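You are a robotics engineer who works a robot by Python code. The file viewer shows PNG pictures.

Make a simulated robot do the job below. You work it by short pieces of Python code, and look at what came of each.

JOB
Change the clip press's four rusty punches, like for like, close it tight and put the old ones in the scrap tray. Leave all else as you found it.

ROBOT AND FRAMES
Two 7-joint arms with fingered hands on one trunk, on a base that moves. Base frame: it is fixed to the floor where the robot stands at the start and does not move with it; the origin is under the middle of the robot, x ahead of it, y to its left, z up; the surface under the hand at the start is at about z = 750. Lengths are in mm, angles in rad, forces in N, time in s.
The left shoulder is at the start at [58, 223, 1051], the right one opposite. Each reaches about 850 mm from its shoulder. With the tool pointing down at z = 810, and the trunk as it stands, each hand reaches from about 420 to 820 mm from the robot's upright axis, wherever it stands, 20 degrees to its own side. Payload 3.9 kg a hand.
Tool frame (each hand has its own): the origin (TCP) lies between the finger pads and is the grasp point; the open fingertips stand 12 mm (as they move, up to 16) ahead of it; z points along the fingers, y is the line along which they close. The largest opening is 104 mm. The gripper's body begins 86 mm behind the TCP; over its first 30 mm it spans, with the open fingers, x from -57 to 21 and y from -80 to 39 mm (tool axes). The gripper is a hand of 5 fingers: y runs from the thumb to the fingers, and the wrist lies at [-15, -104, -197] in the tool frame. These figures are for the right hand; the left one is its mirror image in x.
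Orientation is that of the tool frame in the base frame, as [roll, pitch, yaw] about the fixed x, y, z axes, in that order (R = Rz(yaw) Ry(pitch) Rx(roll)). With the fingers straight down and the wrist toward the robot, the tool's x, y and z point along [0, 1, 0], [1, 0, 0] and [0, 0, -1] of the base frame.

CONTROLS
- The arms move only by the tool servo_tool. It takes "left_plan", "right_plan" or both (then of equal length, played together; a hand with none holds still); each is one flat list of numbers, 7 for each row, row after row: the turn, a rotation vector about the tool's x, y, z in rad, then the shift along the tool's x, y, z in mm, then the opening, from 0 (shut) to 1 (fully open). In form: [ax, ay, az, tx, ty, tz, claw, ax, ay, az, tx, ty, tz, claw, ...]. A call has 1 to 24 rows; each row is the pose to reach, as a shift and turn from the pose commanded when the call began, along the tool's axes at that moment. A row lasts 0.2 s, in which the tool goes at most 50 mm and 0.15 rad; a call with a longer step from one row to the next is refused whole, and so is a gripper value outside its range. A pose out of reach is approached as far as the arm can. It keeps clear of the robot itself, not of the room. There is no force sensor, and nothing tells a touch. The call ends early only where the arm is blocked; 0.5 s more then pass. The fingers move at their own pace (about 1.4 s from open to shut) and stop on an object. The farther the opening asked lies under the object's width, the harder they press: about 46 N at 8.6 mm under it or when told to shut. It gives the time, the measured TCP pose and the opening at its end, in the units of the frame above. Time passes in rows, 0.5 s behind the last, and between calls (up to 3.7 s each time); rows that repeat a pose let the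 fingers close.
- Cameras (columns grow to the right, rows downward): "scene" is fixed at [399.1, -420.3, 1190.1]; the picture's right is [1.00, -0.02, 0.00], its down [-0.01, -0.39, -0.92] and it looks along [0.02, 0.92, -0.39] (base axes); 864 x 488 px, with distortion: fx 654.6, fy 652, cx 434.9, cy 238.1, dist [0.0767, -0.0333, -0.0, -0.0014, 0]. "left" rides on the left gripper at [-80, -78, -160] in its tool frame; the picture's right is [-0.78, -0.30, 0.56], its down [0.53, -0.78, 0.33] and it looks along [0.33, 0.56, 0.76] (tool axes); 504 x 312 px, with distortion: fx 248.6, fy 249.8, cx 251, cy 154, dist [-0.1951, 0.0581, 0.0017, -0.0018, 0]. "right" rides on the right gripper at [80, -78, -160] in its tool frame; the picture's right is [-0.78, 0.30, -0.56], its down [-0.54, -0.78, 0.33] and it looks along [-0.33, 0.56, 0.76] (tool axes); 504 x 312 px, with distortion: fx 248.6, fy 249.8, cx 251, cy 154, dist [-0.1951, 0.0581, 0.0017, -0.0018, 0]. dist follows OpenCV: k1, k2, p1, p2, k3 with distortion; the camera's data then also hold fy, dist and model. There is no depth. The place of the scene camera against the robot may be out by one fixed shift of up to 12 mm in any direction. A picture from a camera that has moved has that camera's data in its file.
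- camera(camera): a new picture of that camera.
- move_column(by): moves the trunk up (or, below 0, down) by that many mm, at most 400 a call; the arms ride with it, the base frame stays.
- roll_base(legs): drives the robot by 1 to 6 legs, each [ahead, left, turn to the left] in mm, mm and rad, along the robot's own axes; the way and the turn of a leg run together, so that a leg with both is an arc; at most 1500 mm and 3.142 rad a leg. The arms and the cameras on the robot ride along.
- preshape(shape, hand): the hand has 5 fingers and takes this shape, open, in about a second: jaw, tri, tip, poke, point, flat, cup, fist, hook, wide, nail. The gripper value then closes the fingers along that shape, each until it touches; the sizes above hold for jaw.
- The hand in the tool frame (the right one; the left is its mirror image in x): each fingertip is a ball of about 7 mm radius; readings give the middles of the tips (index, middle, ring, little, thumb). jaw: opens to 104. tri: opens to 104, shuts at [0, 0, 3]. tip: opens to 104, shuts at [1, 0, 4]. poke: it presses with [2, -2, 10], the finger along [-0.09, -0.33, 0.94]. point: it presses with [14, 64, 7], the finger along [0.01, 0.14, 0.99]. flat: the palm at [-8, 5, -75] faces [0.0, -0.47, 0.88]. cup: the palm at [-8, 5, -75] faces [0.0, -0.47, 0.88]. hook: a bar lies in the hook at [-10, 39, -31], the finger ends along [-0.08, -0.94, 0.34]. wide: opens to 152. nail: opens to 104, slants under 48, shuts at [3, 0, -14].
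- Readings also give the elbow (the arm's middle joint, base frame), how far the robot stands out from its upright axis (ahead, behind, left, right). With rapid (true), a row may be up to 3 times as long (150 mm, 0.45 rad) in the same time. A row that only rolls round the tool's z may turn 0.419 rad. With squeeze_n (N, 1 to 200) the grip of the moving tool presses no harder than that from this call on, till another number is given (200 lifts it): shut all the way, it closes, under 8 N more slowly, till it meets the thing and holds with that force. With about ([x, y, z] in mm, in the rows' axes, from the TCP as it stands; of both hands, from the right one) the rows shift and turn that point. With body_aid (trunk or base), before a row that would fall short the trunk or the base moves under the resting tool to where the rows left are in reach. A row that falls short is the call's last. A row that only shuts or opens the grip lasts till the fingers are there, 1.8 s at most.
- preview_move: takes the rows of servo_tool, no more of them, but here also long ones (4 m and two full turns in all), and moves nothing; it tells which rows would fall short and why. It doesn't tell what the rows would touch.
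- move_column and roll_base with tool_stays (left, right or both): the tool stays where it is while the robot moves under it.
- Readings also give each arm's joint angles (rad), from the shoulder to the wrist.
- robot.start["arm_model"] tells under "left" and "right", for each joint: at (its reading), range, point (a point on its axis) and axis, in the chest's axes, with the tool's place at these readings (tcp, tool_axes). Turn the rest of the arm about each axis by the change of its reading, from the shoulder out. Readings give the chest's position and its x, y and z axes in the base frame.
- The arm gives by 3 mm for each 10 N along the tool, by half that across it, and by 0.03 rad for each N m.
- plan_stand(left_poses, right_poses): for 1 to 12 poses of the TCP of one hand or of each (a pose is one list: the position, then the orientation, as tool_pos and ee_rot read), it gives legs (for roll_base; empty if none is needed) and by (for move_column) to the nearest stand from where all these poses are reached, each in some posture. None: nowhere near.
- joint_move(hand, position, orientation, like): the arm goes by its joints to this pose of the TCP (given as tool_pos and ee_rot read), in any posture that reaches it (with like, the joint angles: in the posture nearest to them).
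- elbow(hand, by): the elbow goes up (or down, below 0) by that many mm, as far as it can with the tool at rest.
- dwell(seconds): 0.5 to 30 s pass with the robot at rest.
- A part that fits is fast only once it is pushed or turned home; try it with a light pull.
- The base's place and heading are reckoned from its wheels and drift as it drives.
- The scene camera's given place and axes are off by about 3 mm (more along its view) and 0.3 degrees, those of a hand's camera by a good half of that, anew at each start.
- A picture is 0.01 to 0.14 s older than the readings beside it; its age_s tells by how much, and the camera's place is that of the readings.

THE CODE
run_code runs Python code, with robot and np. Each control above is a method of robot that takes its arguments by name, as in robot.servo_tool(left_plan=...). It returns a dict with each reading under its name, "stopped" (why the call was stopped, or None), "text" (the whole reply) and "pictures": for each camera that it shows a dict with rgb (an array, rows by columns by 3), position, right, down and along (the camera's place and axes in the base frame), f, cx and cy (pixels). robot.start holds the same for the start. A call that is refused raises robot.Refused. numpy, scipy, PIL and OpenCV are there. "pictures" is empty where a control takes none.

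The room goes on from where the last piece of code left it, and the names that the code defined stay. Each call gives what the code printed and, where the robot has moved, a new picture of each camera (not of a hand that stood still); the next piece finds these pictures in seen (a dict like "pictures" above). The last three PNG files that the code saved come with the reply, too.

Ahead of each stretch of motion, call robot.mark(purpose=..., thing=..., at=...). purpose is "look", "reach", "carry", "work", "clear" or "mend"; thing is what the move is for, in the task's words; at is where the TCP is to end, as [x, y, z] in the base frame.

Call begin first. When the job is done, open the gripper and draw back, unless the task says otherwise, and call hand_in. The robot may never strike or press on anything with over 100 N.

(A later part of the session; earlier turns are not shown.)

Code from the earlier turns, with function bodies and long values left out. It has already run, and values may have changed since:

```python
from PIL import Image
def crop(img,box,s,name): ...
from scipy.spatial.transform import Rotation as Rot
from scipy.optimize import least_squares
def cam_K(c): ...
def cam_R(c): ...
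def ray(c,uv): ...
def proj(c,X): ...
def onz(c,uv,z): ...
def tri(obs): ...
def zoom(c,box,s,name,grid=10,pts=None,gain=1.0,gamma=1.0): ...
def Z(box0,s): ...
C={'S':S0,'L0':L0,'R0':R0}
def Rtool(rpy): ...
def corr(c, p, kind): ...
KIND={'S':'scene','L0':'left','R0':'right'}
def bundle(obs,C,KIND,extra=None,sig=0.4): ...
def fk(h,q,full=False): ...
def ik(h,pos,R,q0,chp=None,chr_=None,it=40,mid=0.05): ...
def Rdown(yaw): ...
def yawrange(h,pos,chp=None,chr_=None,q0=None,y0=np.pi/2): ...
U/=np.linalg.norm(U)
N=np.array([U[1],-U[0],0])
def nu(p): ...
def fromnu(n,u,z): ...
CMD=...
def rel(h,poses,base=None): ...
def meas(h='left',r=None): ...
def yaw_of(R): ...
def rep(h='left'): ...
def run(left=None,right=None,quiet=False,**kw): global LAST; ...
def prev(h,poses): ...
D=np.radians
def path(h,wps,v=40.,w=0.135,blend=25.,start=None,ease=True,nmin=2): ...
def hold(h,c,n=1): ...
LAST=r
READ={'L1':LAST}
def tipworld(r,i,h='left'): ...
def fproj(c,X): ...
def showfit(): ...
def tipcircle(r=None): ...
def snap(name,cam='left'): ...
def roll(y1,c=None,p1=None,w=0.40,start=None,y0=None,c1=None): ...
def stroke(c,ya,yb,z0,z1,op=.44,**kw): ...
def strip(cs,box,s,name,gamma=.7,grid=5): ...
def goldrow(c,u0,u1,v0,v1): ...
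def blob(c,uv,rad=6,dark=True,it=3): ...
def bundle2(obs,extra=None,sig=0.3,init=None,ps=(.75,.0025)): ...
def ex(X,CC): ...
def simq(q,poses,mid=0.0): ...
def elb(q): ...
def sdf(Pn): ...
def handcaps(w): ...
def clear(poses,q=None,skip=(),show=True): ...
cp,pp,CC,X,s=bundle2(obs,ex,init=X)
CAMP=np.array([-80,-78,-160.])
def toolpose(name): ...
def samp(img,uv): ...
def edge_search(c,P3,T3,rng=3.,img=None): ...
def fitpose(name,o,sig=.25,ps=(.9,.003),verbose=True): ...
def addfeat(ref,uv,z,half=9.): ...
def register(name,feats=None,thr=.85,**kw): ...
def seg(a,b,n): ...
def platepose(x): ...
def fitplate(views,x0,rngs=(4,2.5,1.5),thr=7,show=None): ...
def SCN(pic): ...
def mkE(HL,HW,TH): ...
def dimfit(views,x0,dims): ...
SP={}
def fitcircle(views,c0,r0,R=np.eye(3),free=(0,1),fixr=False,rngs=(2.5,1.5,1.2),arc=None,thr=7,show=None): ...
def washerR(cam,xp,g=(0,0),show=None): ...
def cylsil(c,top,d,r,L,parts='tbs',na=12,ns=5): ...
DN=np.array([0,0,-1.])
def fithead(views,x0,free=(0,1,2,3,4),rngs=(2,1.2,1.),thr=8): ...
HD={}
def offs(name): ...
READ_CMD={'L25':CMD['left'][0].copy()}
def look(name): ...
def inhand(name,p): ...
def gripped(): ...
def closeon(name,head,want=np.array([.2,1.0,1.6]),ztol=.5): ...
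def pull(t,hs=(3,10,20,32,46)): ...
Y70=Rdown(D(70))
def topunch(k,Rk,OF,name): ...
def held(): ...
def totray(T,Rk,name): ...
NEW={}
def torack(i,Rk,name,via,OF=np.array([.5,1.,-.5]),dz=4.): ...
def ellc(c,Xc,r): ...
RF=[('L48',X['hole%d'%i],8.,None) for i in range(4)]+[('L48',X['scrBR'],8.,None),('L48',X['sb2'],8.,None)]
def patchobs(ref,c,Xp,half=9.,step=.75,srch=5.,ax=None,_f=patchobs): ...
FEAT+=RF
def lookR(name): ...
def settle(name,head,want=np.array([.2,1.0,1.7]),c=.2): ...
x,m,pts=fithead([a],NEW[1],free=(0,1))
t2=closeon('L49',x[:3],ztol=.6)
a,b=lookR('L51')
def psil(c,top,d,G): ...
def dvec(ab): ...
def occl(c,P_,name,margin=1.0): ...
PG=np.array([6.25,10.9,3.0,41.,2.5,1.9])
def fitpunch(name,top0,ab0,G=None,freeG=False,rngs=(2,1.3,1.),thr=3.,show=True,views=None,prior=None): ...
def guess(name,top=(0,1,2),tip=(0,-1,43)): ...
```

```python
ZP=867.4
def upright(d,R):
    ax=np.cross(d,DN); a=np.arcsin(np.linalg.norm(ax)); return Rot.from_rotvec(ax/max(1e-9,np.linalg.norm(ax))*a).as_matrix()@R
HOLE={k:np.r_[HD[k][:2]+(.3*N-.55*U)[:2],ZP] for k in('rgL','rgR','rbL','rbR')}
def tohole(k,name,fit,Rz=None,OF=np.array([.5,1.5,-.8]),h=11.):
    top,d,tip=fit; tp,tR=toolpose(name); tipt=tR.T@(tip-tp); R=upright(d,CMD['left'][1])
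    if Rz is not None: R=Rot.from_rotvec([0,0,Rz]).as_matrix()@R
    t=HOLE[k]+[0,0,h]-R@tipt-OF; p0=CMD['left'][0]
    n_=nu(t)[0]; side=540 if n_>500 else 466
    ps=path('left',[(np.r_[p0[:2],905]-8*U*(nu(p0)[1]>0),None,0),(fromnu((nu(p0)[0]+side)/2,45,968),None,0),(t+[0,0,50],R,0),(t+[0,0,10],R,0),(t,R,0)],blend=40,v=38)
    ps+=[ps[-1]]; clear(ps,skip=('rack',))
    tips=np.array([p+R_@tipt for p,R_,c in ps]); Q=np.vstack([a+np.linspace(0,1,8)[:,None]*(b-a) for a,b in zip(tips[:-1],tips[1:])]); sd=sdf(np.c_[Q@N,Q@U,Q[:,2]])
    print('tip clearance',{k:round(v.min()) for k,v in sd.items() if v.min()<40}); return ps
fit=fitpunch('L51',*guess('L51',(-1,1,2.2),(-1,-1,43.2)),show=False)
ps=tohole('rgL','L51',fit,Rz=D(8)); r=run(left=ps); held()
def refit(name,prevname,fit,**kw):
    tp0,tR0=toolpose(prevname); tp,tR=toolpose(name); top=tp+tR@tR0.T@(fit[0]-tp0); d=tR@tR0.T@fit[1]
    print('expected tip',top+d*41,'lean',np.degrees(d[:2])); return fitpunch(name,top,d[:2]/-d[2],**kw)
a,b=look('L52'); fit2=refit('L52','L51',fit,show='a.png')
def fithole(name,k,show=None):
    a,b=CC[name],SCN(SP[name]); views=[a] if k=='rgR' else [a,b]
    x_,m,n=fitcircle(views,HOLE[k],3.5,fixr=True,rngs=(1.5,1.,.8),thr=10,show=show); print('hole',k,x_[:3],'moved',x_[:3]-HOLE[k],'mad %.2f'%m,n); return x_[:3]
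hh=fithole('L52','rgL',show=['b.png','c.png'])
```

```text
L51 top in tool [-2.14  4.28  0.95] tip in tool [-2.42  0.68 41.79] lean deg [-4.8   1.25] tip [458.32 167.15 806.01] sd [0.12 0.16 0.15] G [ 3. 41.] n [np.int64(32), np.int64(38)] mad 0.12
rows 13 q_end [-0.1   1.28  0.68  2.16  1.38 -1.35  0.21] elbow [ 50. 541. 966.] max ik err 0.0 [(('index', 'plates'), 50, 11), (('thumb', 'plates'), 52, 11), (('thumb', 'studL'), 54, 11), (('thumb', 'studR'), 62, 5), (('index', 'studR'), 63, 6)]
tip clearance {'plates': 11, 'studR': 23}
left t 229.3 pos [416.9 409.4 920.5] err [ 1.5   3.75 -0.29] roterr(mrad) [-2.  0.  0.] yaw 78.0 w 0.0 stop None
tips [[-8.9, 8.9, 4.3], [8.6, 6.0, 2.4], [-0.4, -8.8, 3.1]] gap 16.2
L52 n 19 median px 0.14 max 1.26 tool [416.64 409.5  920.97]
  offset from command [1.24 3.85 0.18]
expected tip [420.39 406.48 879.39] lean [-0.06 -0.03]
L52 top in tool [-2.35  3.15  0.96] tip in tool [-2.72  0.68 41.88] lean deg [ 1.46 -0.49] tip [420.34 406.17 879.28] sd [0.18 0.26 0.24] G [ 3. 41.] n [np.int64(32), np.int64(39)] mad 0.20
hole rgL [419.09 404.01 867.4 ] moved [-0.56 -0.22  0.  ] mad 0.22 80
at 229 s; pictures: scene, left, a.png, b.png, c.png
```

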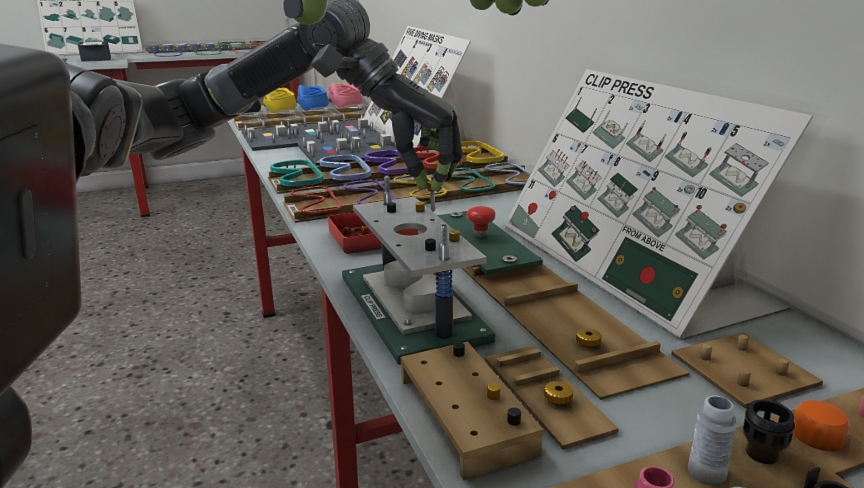

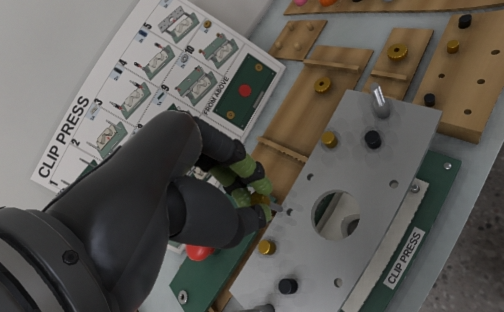

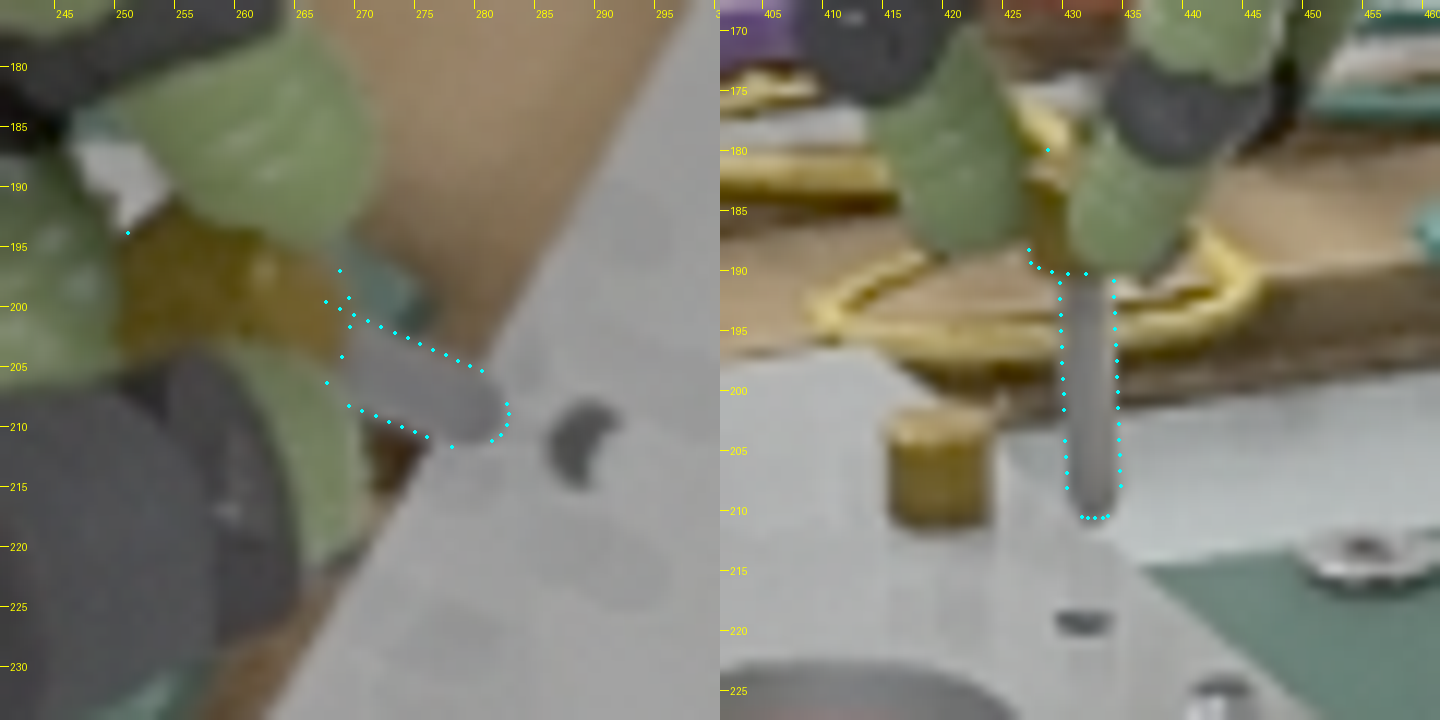

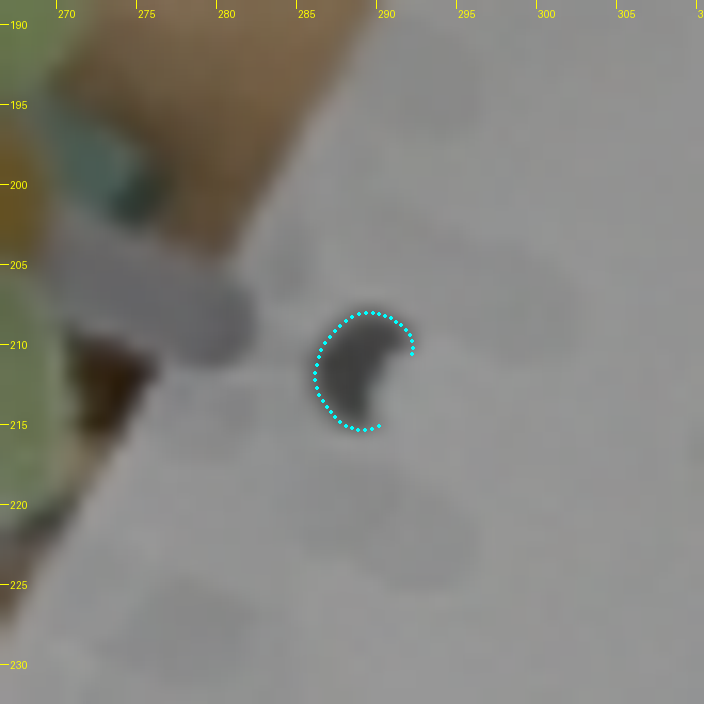

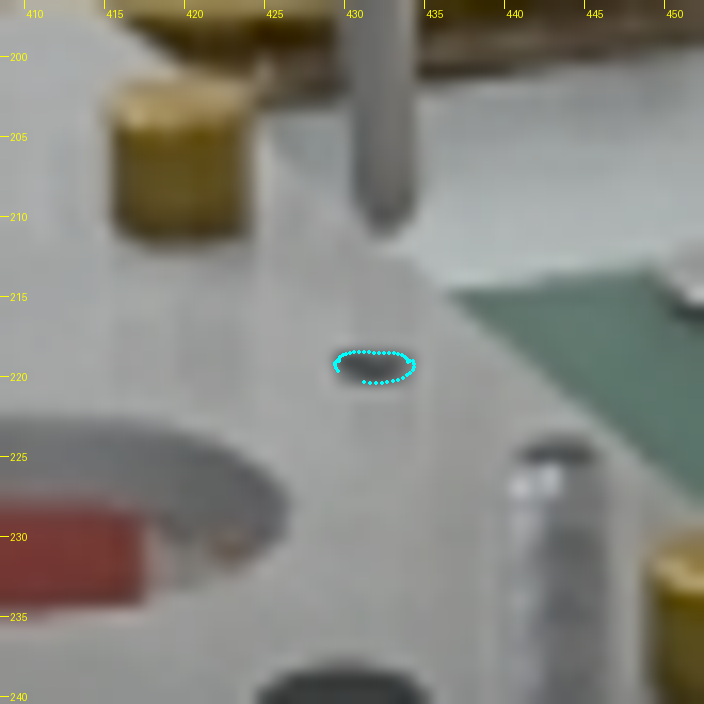

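```python
PG=np.array([6.25,10.9,3.0,42.,3.,1.4])
def refit(name,prevname,fit,**kw):
    tp0,tR0=toolpose(prevname); tp,tR=toolpose(name); top=tp+tR@tR0.T@(fit[0]-tp0); d=tR@tR0.T@fit[1]
    print('expected tip',top+d*PG[3],'lean',np.degrees(d[:2])); return fitpunch(name,top,d[:2]/-d[2],**kw)
fit2=fitpunch('L52',fit2[0],fit2[1][:2]/-fit2[1][2],show=False); HOLE['rgL']=hh
def nudge(fit,k,h,fr=(.45,.8,.95,1.)):
    e=HOLE[k]+[0,0,h]-fit[2]; p0,R=CMD['left']; print('move',e)
    run(left=[(p0+e*[min(1,f*1.6),min(1,f*1.6),f],R,0.) for f in fr])
robot.mark(purpose='work',thing='first new gold punch into the left back hole',at=(CMD['left'][0]-[0,0,40]).round(1).tolist())
nudge(fit2,'rgL',2.2); a,b=look('L53'); fit3=refit('L53','L52',fit2,show='a.png'); print('tip - hole',fit3[2]-HOLE['rgL'])
```

```text
L52 top in tool [-2.82  3.21  0.61] tip in tool [-2.55  0.55 42.52] lean deg [1.46 0.41] tip [420.3  406.36 878.64] sd [0.16 0.16 0.16] G [ 3. 42.] n [np.int64(33), np.int64(38)] mad 0.18
move [-1.21 -2.36 -9.04]
left t 230.2 pos [415.8 405.  910.7] err [ 1.62  1.71 -1.05] roterr(mrad) [-2.  0.  1.] yaw 78.1 w 0.0 stop None
L53 n 18 median px 0.14 max 0.49 tool [416.84 405.1  910.63]
  offset from command [ 2.66  1.81 -1.12]
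expected tip [420.54 402.03 868.3 ] lean [1.49 0.48]
L53 top in tool [-1.22  0.19  0.12] tip in tool [-1.55 -1.54 42.09] lean deg [ 2.59 -0.59] tip [418.68 403.43 868.56] sd [0.16 0.16 0.24] G [ 3. 42.] n [np.int64(32), np.int64(32)] mad 0.17
tip - hole [-0.41 -0.57  1.16]
at 230 s; pictures: scene, left, a.png
```

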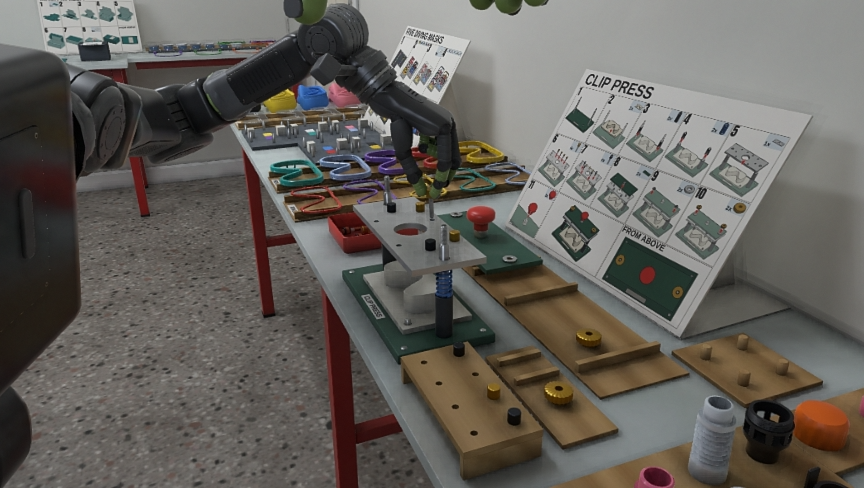

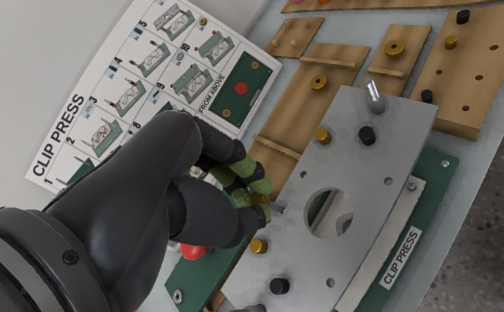

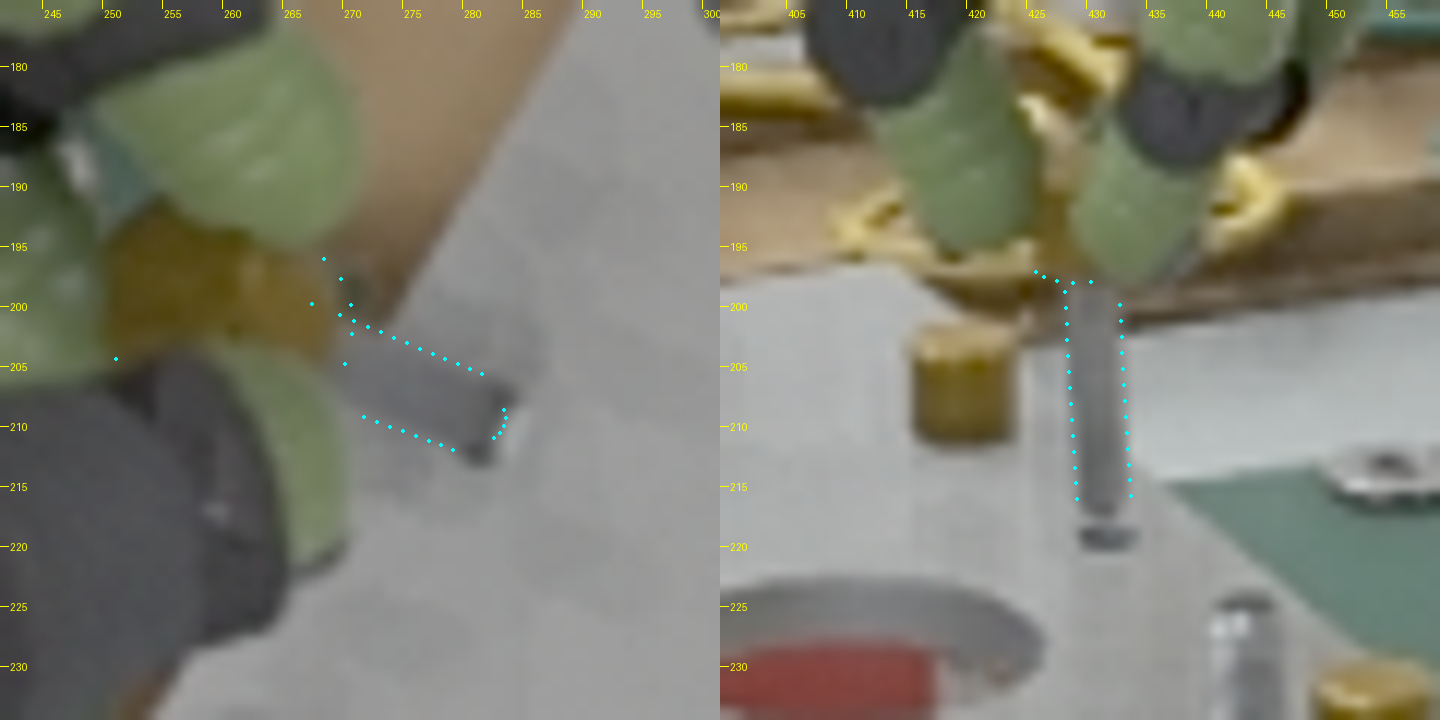

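```python
p0,R=CMD['left']; p0=p0+[.5,.4,0]
run(left=[(p0+[0,0,-d],R,0.) for d in(1,2.5,4.5,6.5)]); held()
a,b=look('L54'); strip([C['L54']],(240,180,300,240),11,'a.png',gamma=.6); strip([SP['L54']],(402,175,462,235),11,'c.png',gamma=.6)
```

```text
left t 231.7 pos [414.6 405.1 904.6] err [-0.08  1.41 -0.65] roterr(mrad) [-2.  0.  1.] yaw 78.1 w 0.0 stop None
tips [[-9.5, 9.4, 4.1], [8.6, 6.0, 2.4], [-0.4, -8.8, 3.1]] gap 16.5
L54 n 18 median px 0.15 max 0.47 tool [415.24 404.83 903.83]
  offset from command [ 0.56  1.15 -1.42]
at 232 s; pictures: scene, left, a.png, c.png
```

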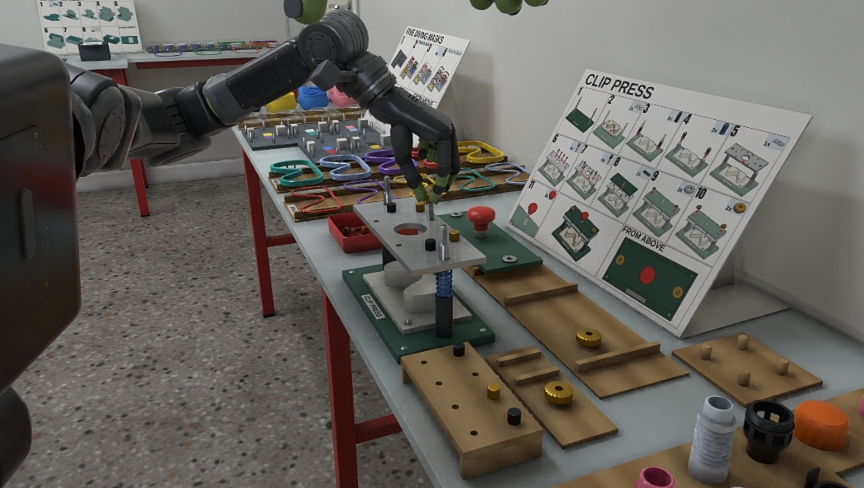

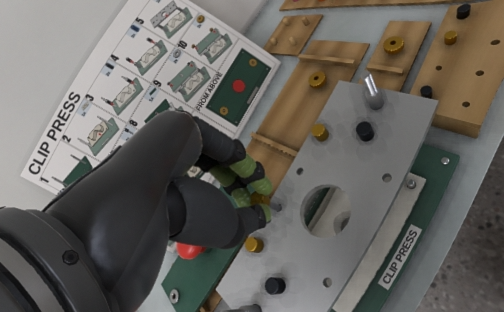

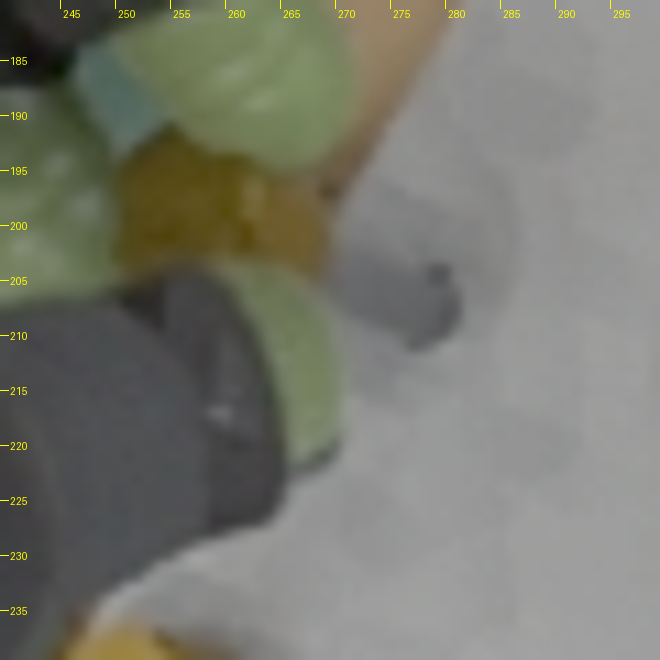

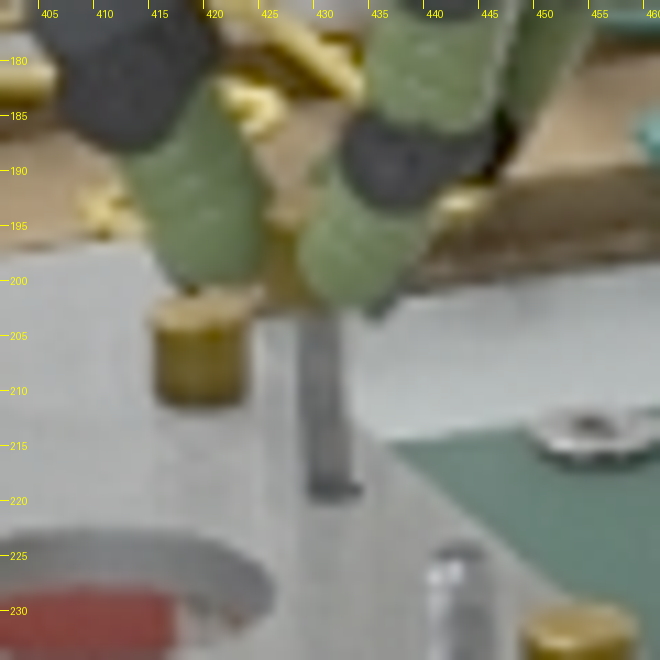

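```python
p0,R=CMD['left']
run(left=[(p0+[1.7*f,.3*f,-24.*f],R,0.) for f in(.15,.38,.62,.82,.94,1.)]); held()
a,b=look('L55')
robot.mark(purpose='clear',thing='first new gold punch',at=(CMD['left'][0]+[0,0,60]).round(1).tolist())
run(left=hold('left',.24)); a,b=look('L56')
strip([C['L55'],C['L56']],(230,170,300,240),10,'a.png',gamma=.6); strip([SP['L55'],SP['L56']],(402,180,462,240),11,'c.png',gamma=.6)
x_,m,pts=fithead([a,b],np.r_[HOLE['rgL'][:2],878.3,6.25,10.9],free=(0,1,2)); print(x_[:3],HOLE['rgL'],m)
```

```text
left t 233.4 pos [416.4 403.5 880.5] err [ 0.02 -0.49 -0.75] roterr(mrad) [0. 2. 1.] yaw 78.1 w 0.0 stop None
tips [[-8.7, 6.9, 4.5], [8.8, 4.9, 3.0], [-0.2, -6.3, 2.9]] gap 12.2
L55 n 15 median px 0.16 max 1.02 tool [416.   402.16 880.57]
  offset from command [-0.38 -1.83 -0.68]
left t 235.0 pos [417.6 406.2 881.3] err [1.22 2.21 0.05] roterr(mrad) [-1.  3.  1.] yaw 78.1 w 24.8 stop None
L56 n 15 median px 0.14 max 0.91 tool [417.42 406.44 880.25]
  offset from command [ 1.04  2.46 -1.  ]
[419.34 404.26 878.56] [419.09 404.01 867.4 ] 0.258285767034076
at 235 s; pictures: scene, left, a.png, c.png
```

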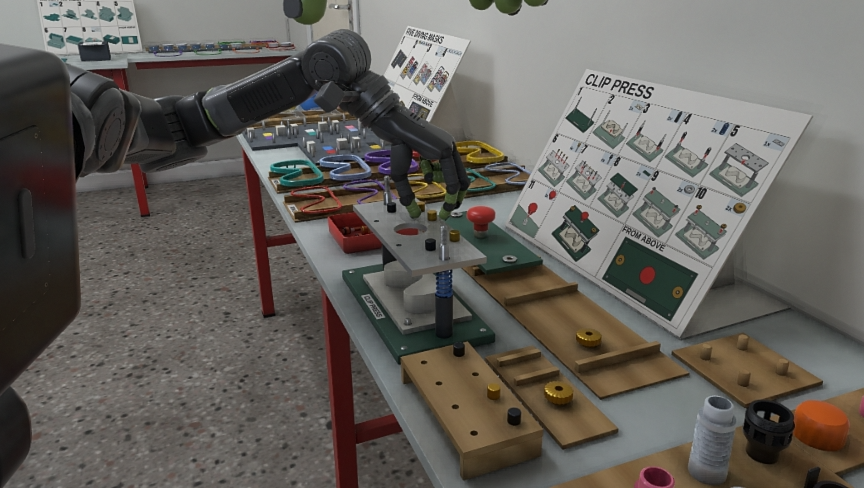

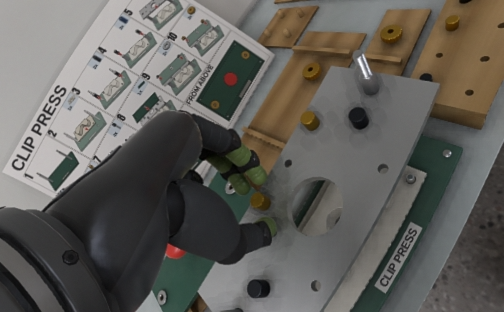

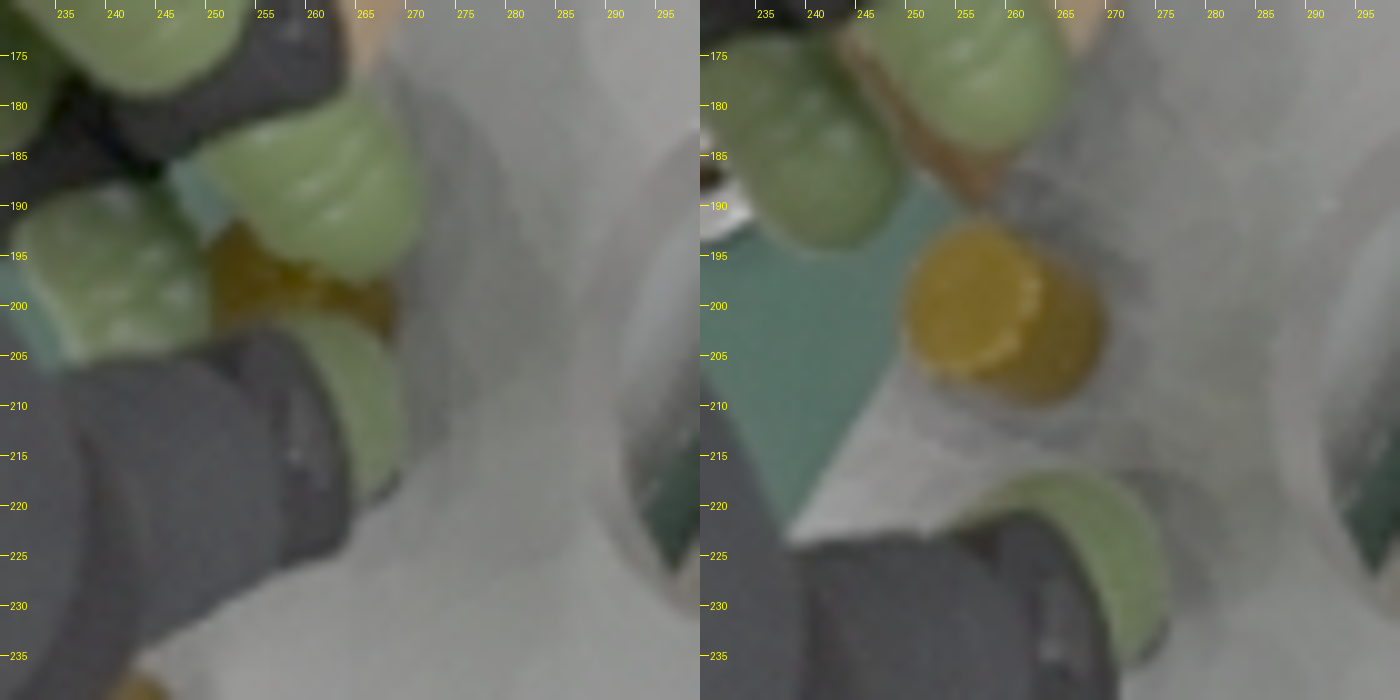

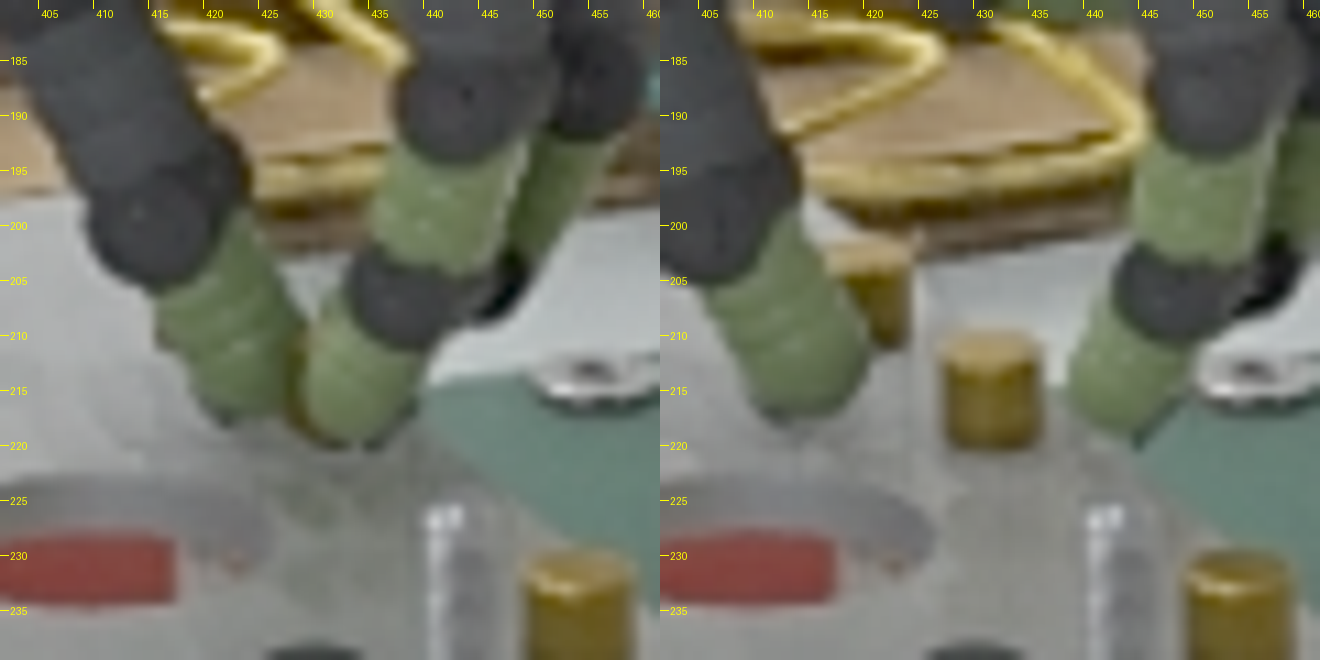

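```python
FEATP=[f for f in FEAT if f[0]!='L48']
SH=.3*N-.55*U
HP={k:np.r_[HD[k][:3]+SH,6.25,10.9] for k in('bR','gR','bL')}
for k in HP: HP[k][2]=878.3
def registerP(name):
    c=corr(C[name],cp['left'],0)
    for it in range(2):
        o=[]
        for ref,Xp,h,ax in FEATP:
            if ((Xp-c['position'])@c['along'])<60: continue
            uv,sc_=patchobs(CC[ref],c,Xp,h,ax=ax,srch=5. if it==0 else 3.)
            if sc_>.88: o.append((Xp,uv))
        if it==1:
            for k,hx in HP.items():
                u=fproj(c,hx[:3])[0]
                if not(12<u[0]<490 and 12<u[1]<298): continue
                try: x_,m,pts=fithead([c],hx,free=(0,1))
                except Exception: continue
                if m<.22 and len(pts[0])>=30 and np.linalg.norm(x_[:2]-hx[:2])<2.5: o+=[(hx[:3]-[0,0,5.4],fproj(c,x_[:3]-[0,0,5.4])[0])]*2
        fitpose(name,o,verbose=it==1); c=CC[name]
def look(name):
    snap(name); READ_CMD[name]=CMD['left'][0].copy(); registerP(name); SP[name]=robot.camera(camera='scene')['pictures']['scene']
    print('  offset from command',offs(name)); return CC[name],SCN(SP[name])
for k in('L52','L53','L54','L56'): registerP(k); print('  ',offs(k))
fit2=fitpunch('L52',*guess('L52',(-2,3,.6),(-2.5,.5,42.5)),show=False); _=refit('L53','L52',fit2,show=False)
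for k in('rgR','rbR','rbL'): fithole('L56',k); fithole('L52',k)
Y60=Rdown(D(60)); p0=CMD['left'][0]
ps=torack(2,Y60,'second new gold punch',[(p0+[0,0,62],None,.24),(fromnu(505,40,950),Y70,.24)],OF=np.array([-.8,.8,.8]))
r=run(left=ps); print(r['left_joint angles']); a,b=lookR('L57')
x,m,pts=fithead([a],NEW[2],free=(0,1)); print(nu(x[:3]),inhand('L57',x[:3]))
```

```text
L52 n 20 median px 0.16 max 1.24 tool [416.78 409.8  920.89]
   [1.39 4.15 0.1 ]
L53 n 20 median px 0.21 max 0.46 tool [416.82 405.44 910.34]
   [ 2.64  2.15 -1.42]
L54 n 21 median px 0.24 max 0.51 tool [415.32 404.95 903.65]
   [ 0.64  1.26 -1.6 ]
L56 n 19 median px 0.18 max 1.03 tool [417.31 406.68 879.62]
   [ 0.92  2.7  -1.63]
L52 top in tool [-2.82  3.13  0.53] tip in tool [-2.67  0.47 42.44] lean deg [1.41 0.18] tip [420.31 406.5  878.63] sd [0.16 0.15 0.17] G [ 3. 42.] n [np.int64(34), np.int64(38)] mad 0.19
expected tip [420.44 402.17 868.08] lean [1.51 0.2 ]
L53 top in tool [-1.23  0.24  0.02] tip in tool [-1.59 -1.54 41.99] lean deg [ 2.54 -0.74] tip [418.66 403.64 868.37] sd [0.15 0.17 0.23] G [ 3. 42.] n [np.int64(32), np.int64(31)] mad 0.16
hole rgR [432.74 368.85 867.4 ] moved [-0.18  0.34  0.  ] mad 0.20 48
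hole rgR [432.79 368.85 867.4 ] moved [-0.12  0.34  0.  ] mad 0.11 36
hole rbR [376.05 319.91 867.4 ] moved [0.02 0.12 0.  ] mad 0.13 96
hole rbR [376.04 319.89 867.4 ] moved [0.01 0.1  0.  ] mad 0.17 96
hole rbL [344.25 402.48 867.4 ] moved [-0.19 -0.32  0.  ] mad 0.16 96
hole rbL [344.2 402.5 867.4] moved [-0.24 -0.3   0.  ] mad 0.26 96
rows 14 q_end [-0.89  2.45  0.74  2.14  0.9  -0.6   1.29] elbow [ 291.  423. 1165.] max ik err 0.0 [(('index', 'plates'), 31, 0), (('thumb', 'plates'), 32, 0), (('thumb', 'studR'), 42, 4), (('index', 'studR'), 44, 4), (('thumb', 'studL'), 49, 0)]
left t 238.7 pos [475.4 128.6 798.2] err [ 2.19  1.75 -0.24] roterr(mrad) [ 3. -1. -1.] yaw 59.9 w 23.4 stop None
[-0.969, 2.391, 0.827, 2.136, 0.911, -0.661, 1.218]
L57 n 10 median px 0.14 max 1.04 tool [475.26 126.78 796.78]
  offset from command [ 2.05 -0.07 -1.66]
[487.67 -51.8  793.74] [-0.06 -2.02  3.04]
at 239 s; pictures: scene, left
```

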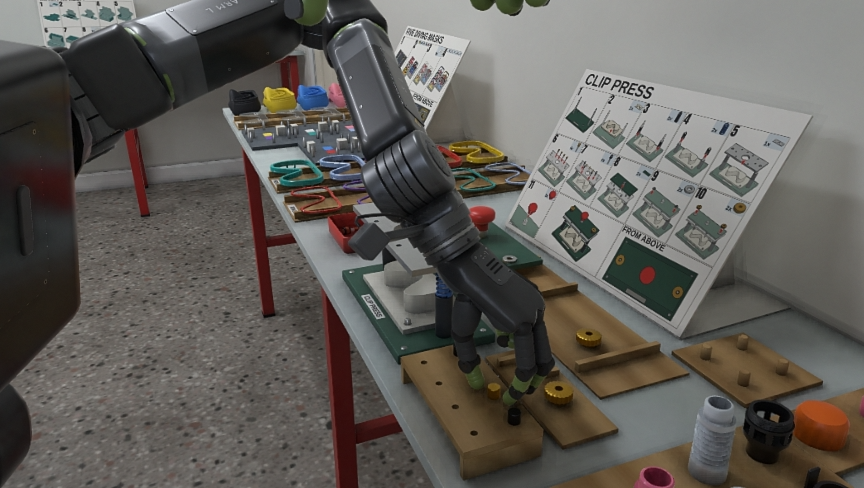

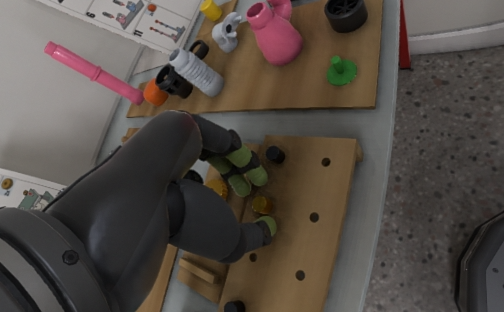

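```python
for i in range(3):
    rr=robot.camera(camera='left'); C['Lt']=rr['pictures']['left']; KIND['Lt']='left'; READ['Lt']=LAST
    print({k:v for k,v in rr.items() if k in('time_s','left_tool_pos')},C['Lt']['age_s'],C['Lt']['position']); register('Lt',RF)
print(C['L57']['position'],C['L57']['age_s'],C['L53']['age_s'],SP['L53']['age_s']); print(rr['text'])
```

```text
{} 0.1 [367.8  98.7 958.2]
Lt n 10 median px 0.14 max 1.05 tool [475.25 126.78 796.8 ]
{} 0.1 [367.8  98.7 958.2]
Lt n 10 median px 0.14 max 1.01 tool [475.26 126.78 796.77]
{} 0.1 [367.8  98.7 958.2]
Lt n 10 median px 0.14 max 1.02 tool [475.26 126.78 796.8 ]
[367.8  98.7 958.2] 0.1 0.125 0.111
taken
at 239 s; pictures: none, as the robot has not moved
```

```python
TT=[];RR=[]
for k in READ:
    if k in C and KIND[k]=='left' and k!='Lt':
        p,R=meas('left',READ[k]); TT.append(R.T@(C[k]['position']-p)); RR.append(Rot.from_matrix(R.T@cam_R(C[k]).T).as_rotvec())
        if np.linalg.norm(TT[-1]-CAMP)>.8: print(k,TT[-1]-CAMP,end='; ')
TT=np.array(TT);RR=np.array(RR); TC=np.median(TT,0); RC=Rot.from_rotvec(np.median(RR,0)).as_matrix(); print('\n',TC,np.median(RR,0))
c_=corr({'position':TC,'right':RC[:,0],'down':RC[:,1],'along':RC[:,2]},cp['left'],0); TCc=c_['position']; RCc=cam_R(c_).T
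def toolpose(name):
    c=CC[name]; R=cam_R(c).T@RCc.T; return c['position']-R@TCc,R
for k in READ_CMD: print(k,offs(k),(Rot.from_matrix(toolpose(k)[1]).as_euler('xyz')).round(3))
fit2=fitpunch('L52',*guess('L52',(-2,3,.6),(-2.5,.5,42.5)),show=False); _=refit('L53','L52',fit2,show=False)
print(inhand('L57',x[:3]))
```

```text
L2 [-0.75  1.82 -1.97]; L3 [ 0.23 -0.66 -1.35]; L4 [-2.24  0.42 -0.75]; L5 [1.17 1.4  1.23]; L6 [-0.04 -1.12 -1.44]; L7 [-0.15  1.05 -0.96]; L8 [0.26 0.63 0.6 ]; L9 [ 0.21  1.42 -0.47]; L10 [ 1.96  1.42 -1.48]; L11 [-0.01  0.48 -0.76]; L12 [-2.13  0.08 -0.44]; L13 [ 0.12  0.67 -1.5 ]; L14 [-0.31 -0.5  -1.46]; L15 [-1.2   0.07 -1.98]; L16 [-0.26  0.87 -0.39]; L18 [ 0.2   0.57 -1.75]; L19 [-1.47 -0.27 -0.85]; L20 [ 0.37 -0.44 -1.85]; L21 [ 0.29 -0.71 -1.47]; L22 [ 2.28  1.53 -0.48]; L23 [ 0.7   2.28 -0.83]; L24 [-0.84 -0.31  0.73]; L25 [-0.79 -0.18 -1.24]; L26 [-1.3   0.41 -0.54]; L27 [ 0.6   0.79 -1.84]; L28 [-0.09  1.24 -0.42]; L29 [ 0.01  1.22 -0.52]; L30 [-1.41  1.27 -1.32]; L31 [ 0.29  0.57 -2.72]; L33 [ 1.2   0.8  -2.84]; L34 [ 1.23  1.23 -0.49]; L35 [-1.12  1.41  0.1 ]; L36 [ 0.4   1.29 -0.37]; L37 [ 0.57  0.99 -0.42]; L38 [-0.12  2.86 -0.92]; L39 [-0.04  1.03 -0.22]; L40 [-0.06 -1.09 -0.71]; L41 [-0.17 -0.27 -0.95]; L42 [-1.72  1.44  1.23]; L44 [-0.27  0.66 -1.92]; L45 [-1.2  -0.88 -0.28]; L46 [ 0.84  1.46 -0.73]; L47 [ 0.58  0.88 -0.21]; L48 [ 0.05 -0.09 -0.94]; L49 [1.23 1.97 0.96]; L50 [0.33 1.08 0.94]; L51 [-0.84  1.56 -0.34]; L52 [-1.25  1.45 -0.31]; L53 [ 0.38 -0.94 -2.22]; L54 [ 1.22 -0.36 -1.56]; L55 [ 3.71  0.4  -0.24]; L56 [-0.85 -0.26 -1.47]; 
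 [ -79.99  -77.37 -160.71] [-0.67 -0.67 -2.51]
L25 [-0.35  0.36 -0.3 ] [ 3.14 -0.    1.39]
L26 [-0.2   1.   -0.86] [ 3.14 -0.    1.39]
L27 [ 0.26  2.75 -1.36] [ 3.14 -0.    1.39]
L30 [ 0.87  1.02 -1.79] [-3.14 -0.    1.4 ]
L31 [-0.04  0.95 -0.62] [ 3.14 -0.    1.39]
L34 [ 0.63  1.74 -2.26] [3.14 0.   1.39]
L35 [ 0.35  1.56 -0.41] [ 3.14 -0.    1.39]
L38 [-0.01  0.95 -1.24] [-3.14  0.01  1.23]
L39 [-0.13  2.3  -1.21] [-3.14  0.01  1.23]
L40 [ 0.42  0.71 -1.25] [-3.14  0.    1.22]
L42 [0.52 1.22 0.64] [-3.14 -0.    1.22]
L43 [-0.49  1.86  0.91] [3.14 0.   1.22]
L44 [-0.43  2.08  0.52] [-3.14 -0.    1.22]
L45 [-0.41  1.44 -0.78] [3.14 0.   1.22]
L46 [ 0.16  2.27 -2.24] [-3.14  0.01  1.22]
L48 [-1.47  0.56  1.33] [3.14 0.   1.22]
L49 [ 0.26  0.92 -0.52] [3.14 0.   1.22]
L50 [-1.08  1.25  0.09] [3.14 0.   1.22]
L51 [-0.06  1.61 -0.63] [3.14 0.   1.22]
L52 [ 1.56  3.02 -0.41] [ 3.06 -0.01  1.36]
L53 [ 0.81  2.82 -0.24] [ 3.06 -0.01  1.36]
L54 [ 0.    2.57 -0.78] [ 3.06 -0.01  1.36]
L55 [ 0.32  1.62 -1.16] [ 3.06 -0.01  1.36]
L56 [ 0.18  1.7  -0.85] [ 3.06 -0.01  1.36]
L57 [ 1.67  1.12 -2.14] [-3.14 -0.    1.05]
L52 top in tool [-1.71  2.66 -0.06] tip in tool [-1.66  0.21 41.87] lean deg [1.54 0.01] tip [420.33 406.44 878.68] sd [0.16 0.17 0.17] G [ 3. 42.] n [np.int64(31), np.int64(38)] mad 0.20
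expected tip [418.43 403.91 869.81] lean [1.64 0.04]
L53 top in tool [-1.51  2.1   1.36] tip in tool [-1.87  0.36 43.32] lean deg [ 2.47 -0.72] tip [418.65 403.66 868.38] sd [0.15 0.17 0.23] G [ 3. 42.] n [np.int64(30), np.int64(33)] mad 0.16
[-0.89 -1.1   2.56]
at 239 s; pictures: none, as the robot has not moved
```

```python
for nm,hd in(('L26',HD['rgL']),('L30',HD['rgR']),('L34',HD['rgR']),('L38',HD['rbL']),('L39',HD['rbL']),('L43',HD['rbR']),('L44',HD['rbR']),('L45',np.r_[fromnu(466.7,161.5,878.14),0,0]),('L49',NEW[1]),('L50',NEW[1]),('L57',x)):
    print(nm,inhand(nm,hd[:3]),np.array(READ[nm]['left_fingertips'])[[0,1,4]].tolist())
for nm,g in(('L27',((0,1,0),(0,2,42))),('L35',((0,1,1),(0,-2,43))),('L40',((-1,1,1),(0,-4,42))),('L46',((1.5,1,1),(1,0,43))),('L51',((-1,3,1),(-1.5,0,43)))): fitpunch(nm,*guess(nm,*g),show=False)
```

```text
L26 [0.29 1.96 1.1 ] [[-8.8, 11.1, 3.0], [8.2, 8.5, 4.2], [-0.9, -10.1, 1.9]]
L30 [0.62 0.65 0.01] [[-9.7, 19.6, 4.0], [8.5, 20.2, 3.9], [0.5, -21.2, 3.5]]
L34 [0.46 0.93 1.74] [[-9.1, 18.2, 4.4], [9.5, 20.2, 3.8], [0.2, -20.8, 3.7]]
L38 [1.12 1.01 2.16] [[-8.2, 20.1, 4.4], [9.3, 19.9, 4.7], [-0.5, -21.2, 2.9]]
L39 [-0.77 -1.18  2.2 ] [[-9.4, 10.3, 3.8], [9.9, 5.8, 3.6], [0.1, -10.5, 3.9]]
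L43 [ 1.83  1.12 -0.12] [[-8.5, 19.0, 4.0], [9.0, 19.1, 3.6], [0.6, -19.5, 3.6]]
L44 [ 0.08  1.82 -0.51] [[-8.2, 9.6, 3.4], [9.0, 5.7, 2.1], [-0.5, -4.2, 1.1]]
L45 [0.82 2.83 1.4 ] [[-9.3, 19.4, 4.8], [8.6, 16.4, 2.1], [0.2, -19.5, 2.4]]
L49 [-1.07  0.46  0.09] [[-9.6, 17.6, 4.4], [9.5, 16.9, 3.8], [0.3, -17.4, 2.7]]
L50 [-1.38  0.61  0.7 ] [[-9.0, 10.0, 5.0], [8.6, 6.0, 2.4], [-0.3, -9.6, 2.8]]
L57 [-0.89 -1.1   2.56] [[-8.8, 19.1, 4.6], [9.0, 19.7, 4.2], [0.0, -20.5, 2.8]]
L27 top in tool [-0.68  1.65  0.1 ] tip in tool [-0.81  2.26 42.1 ] lean deg [ 0.98 -0.16] tip [419.87 405.35 880.81] sd [0.14 0.17 0.28] G [ 3. 42.] n [np.int64(30), np.int64(43)] mad 0.26
L35 top in tool [-0.95  2.68  1.94] tip in tool [ 0.21 -1.75 43.69] lean deg [-5.56  2.61] tip [430.92 369.8  884.47] sd [0.14 0.11 0.2 ] G [ 3. 42.] n [np.int64(34), np.int64(40)] mad 0.11
L40 top in tool [-1.76  3.1   0.86] tip in tool [ 0.53 -2.83 42.38] lean deg [-6.59  5.59] tip [343.38 403.33 883.97] sd [0.12 0.1  0.2 ] G [ 3. 42.] n [np.int64(30), np.int64(38)] mad 0.11
L46 top in tool [ 1.19  1.85 -0.59] tip in tool [ 1.26 -0.05 41.36] lean deg [-2.53  0.68] tip [374.84 321.11 882.7 ] sd [0.12 0.1  0.18] G [ 3. 42.] n [np.int64(29), np.int64(32)] mad 0.07
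L51 top in tool [-1.81  3.2   0.39] tip in tool [-1.24 -0.78 42.2 ] lean deg [-4.69  2.45] tip [458.25 167.47 805.33] sd [0.13 0.16 0.17] G [ 3. 42.] n [np.int64(33), np.int64(36)] mad 0.14
at 239 s; pictures: none, as the robot has not moved
```

```python
WANT=np.array([.4,1.9,1.2])
def picknew(i,name,tag,first):
    x,m,pts=fithead([CC[first]],NEW[i],free=(0,1)); settle(first,x[:3],WANT,c=.21)
    a,b=lookR(tag+'a'); x,m,pts=fithead([a],NEW[i],free=(0,1)); print('head',nu(x[:3]),'%.2f'%m)
    t=closeon(tag+'a',x[:3],WANT,ztol=.5); held(); a,b=lookR(tag+'b'); print('gripped at',inhand(tag+'b',x[:3])); return t
t2=picknew(2,'second new gold punch','N2','L57')
zoom(C['N2b'],(225,170,305,240),9,'a.png',gamma=.7)
tp=np.array(LAST['left_fingertips'])
if -12.5<tp[4,1]<-8 and tp[:2,1].max()<12.5 and tp[:2,1].min()>5:
    robot.mark(purpose='carry',thing='second new gold punch to the right back hole',at=(HD['rgR'][:3]+[0,0,1.5]).round(1).tolist())
    pull(t2,(3,10,20,32,46,54)); held(); a,b=lookR('N2c'); fit=fitpunch('N2c',*guess('N2c',(0,2.3,.8),(0,0,42.7)),show='c.png')
```

```text
left t 240.0 pos [469.3 128.1 797. ] err [-0.66  0.87 -0.09] roterr(mrad) [ 1.  0. -1.] yaw 59.9 w 21.9 stop None
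N2a n 10 median px 0.16 max 0.79 tool [470.48 128.04 795.84]
  offset from command [ 0.51  0.81 -1.25]
head [488.14 -51.97 793.74] 0.17
error in tool [1.11 1.28 0.89]
left t 241.7 pos [472.1 129.8 795.1] err [ 0.47  2.24 -1.1 ] roterr(mrad) [ 1.  0. -1.] yaw 59.9 w 5.9 stop None
tips [[-8.7, 8.9, 4.1], [8.6, 9.3, 3.9], [0.7, -9.7, 2.1]] gap 18.8
N2b n 10 median px 0.12 max 0.87 tool [471.99 128.98 795.08]
  offset from command [ 0.36  1.43 -1.12]
gripped at [-0.06  2.34  1.33]
left t 243.3 pos [471.4 130.3 849.6] err [-0.23  2.74 -0.6 ] roterr(mrad) [ 3. -1. -1.] yaw 59.9 w 4.8 stop None
tips [[-8.7, 8.9, 4.1], [8.6, 9.3, 3.9], [-0.3, -9.0, 3.0]] gap 18.1
N2c n 7 median px 0.09 max 0.86 tool [471.94 129.5  848.21]
  offset from command [ 0.31  1.94 -1.98]
N2c top in tool [-0.46  3.03  0.61] tip in tool [ 0.11  1.05 42.56] lean deg [-1.9   2.19] tip [472.94 129.18 805.65] sd [0.11 0.14 0.17] G [ 3. 42.] n [np.int64(28), np.int64(32)] mad 0.15
at 243 s; pictures: scene, left, a.png, c.png
```

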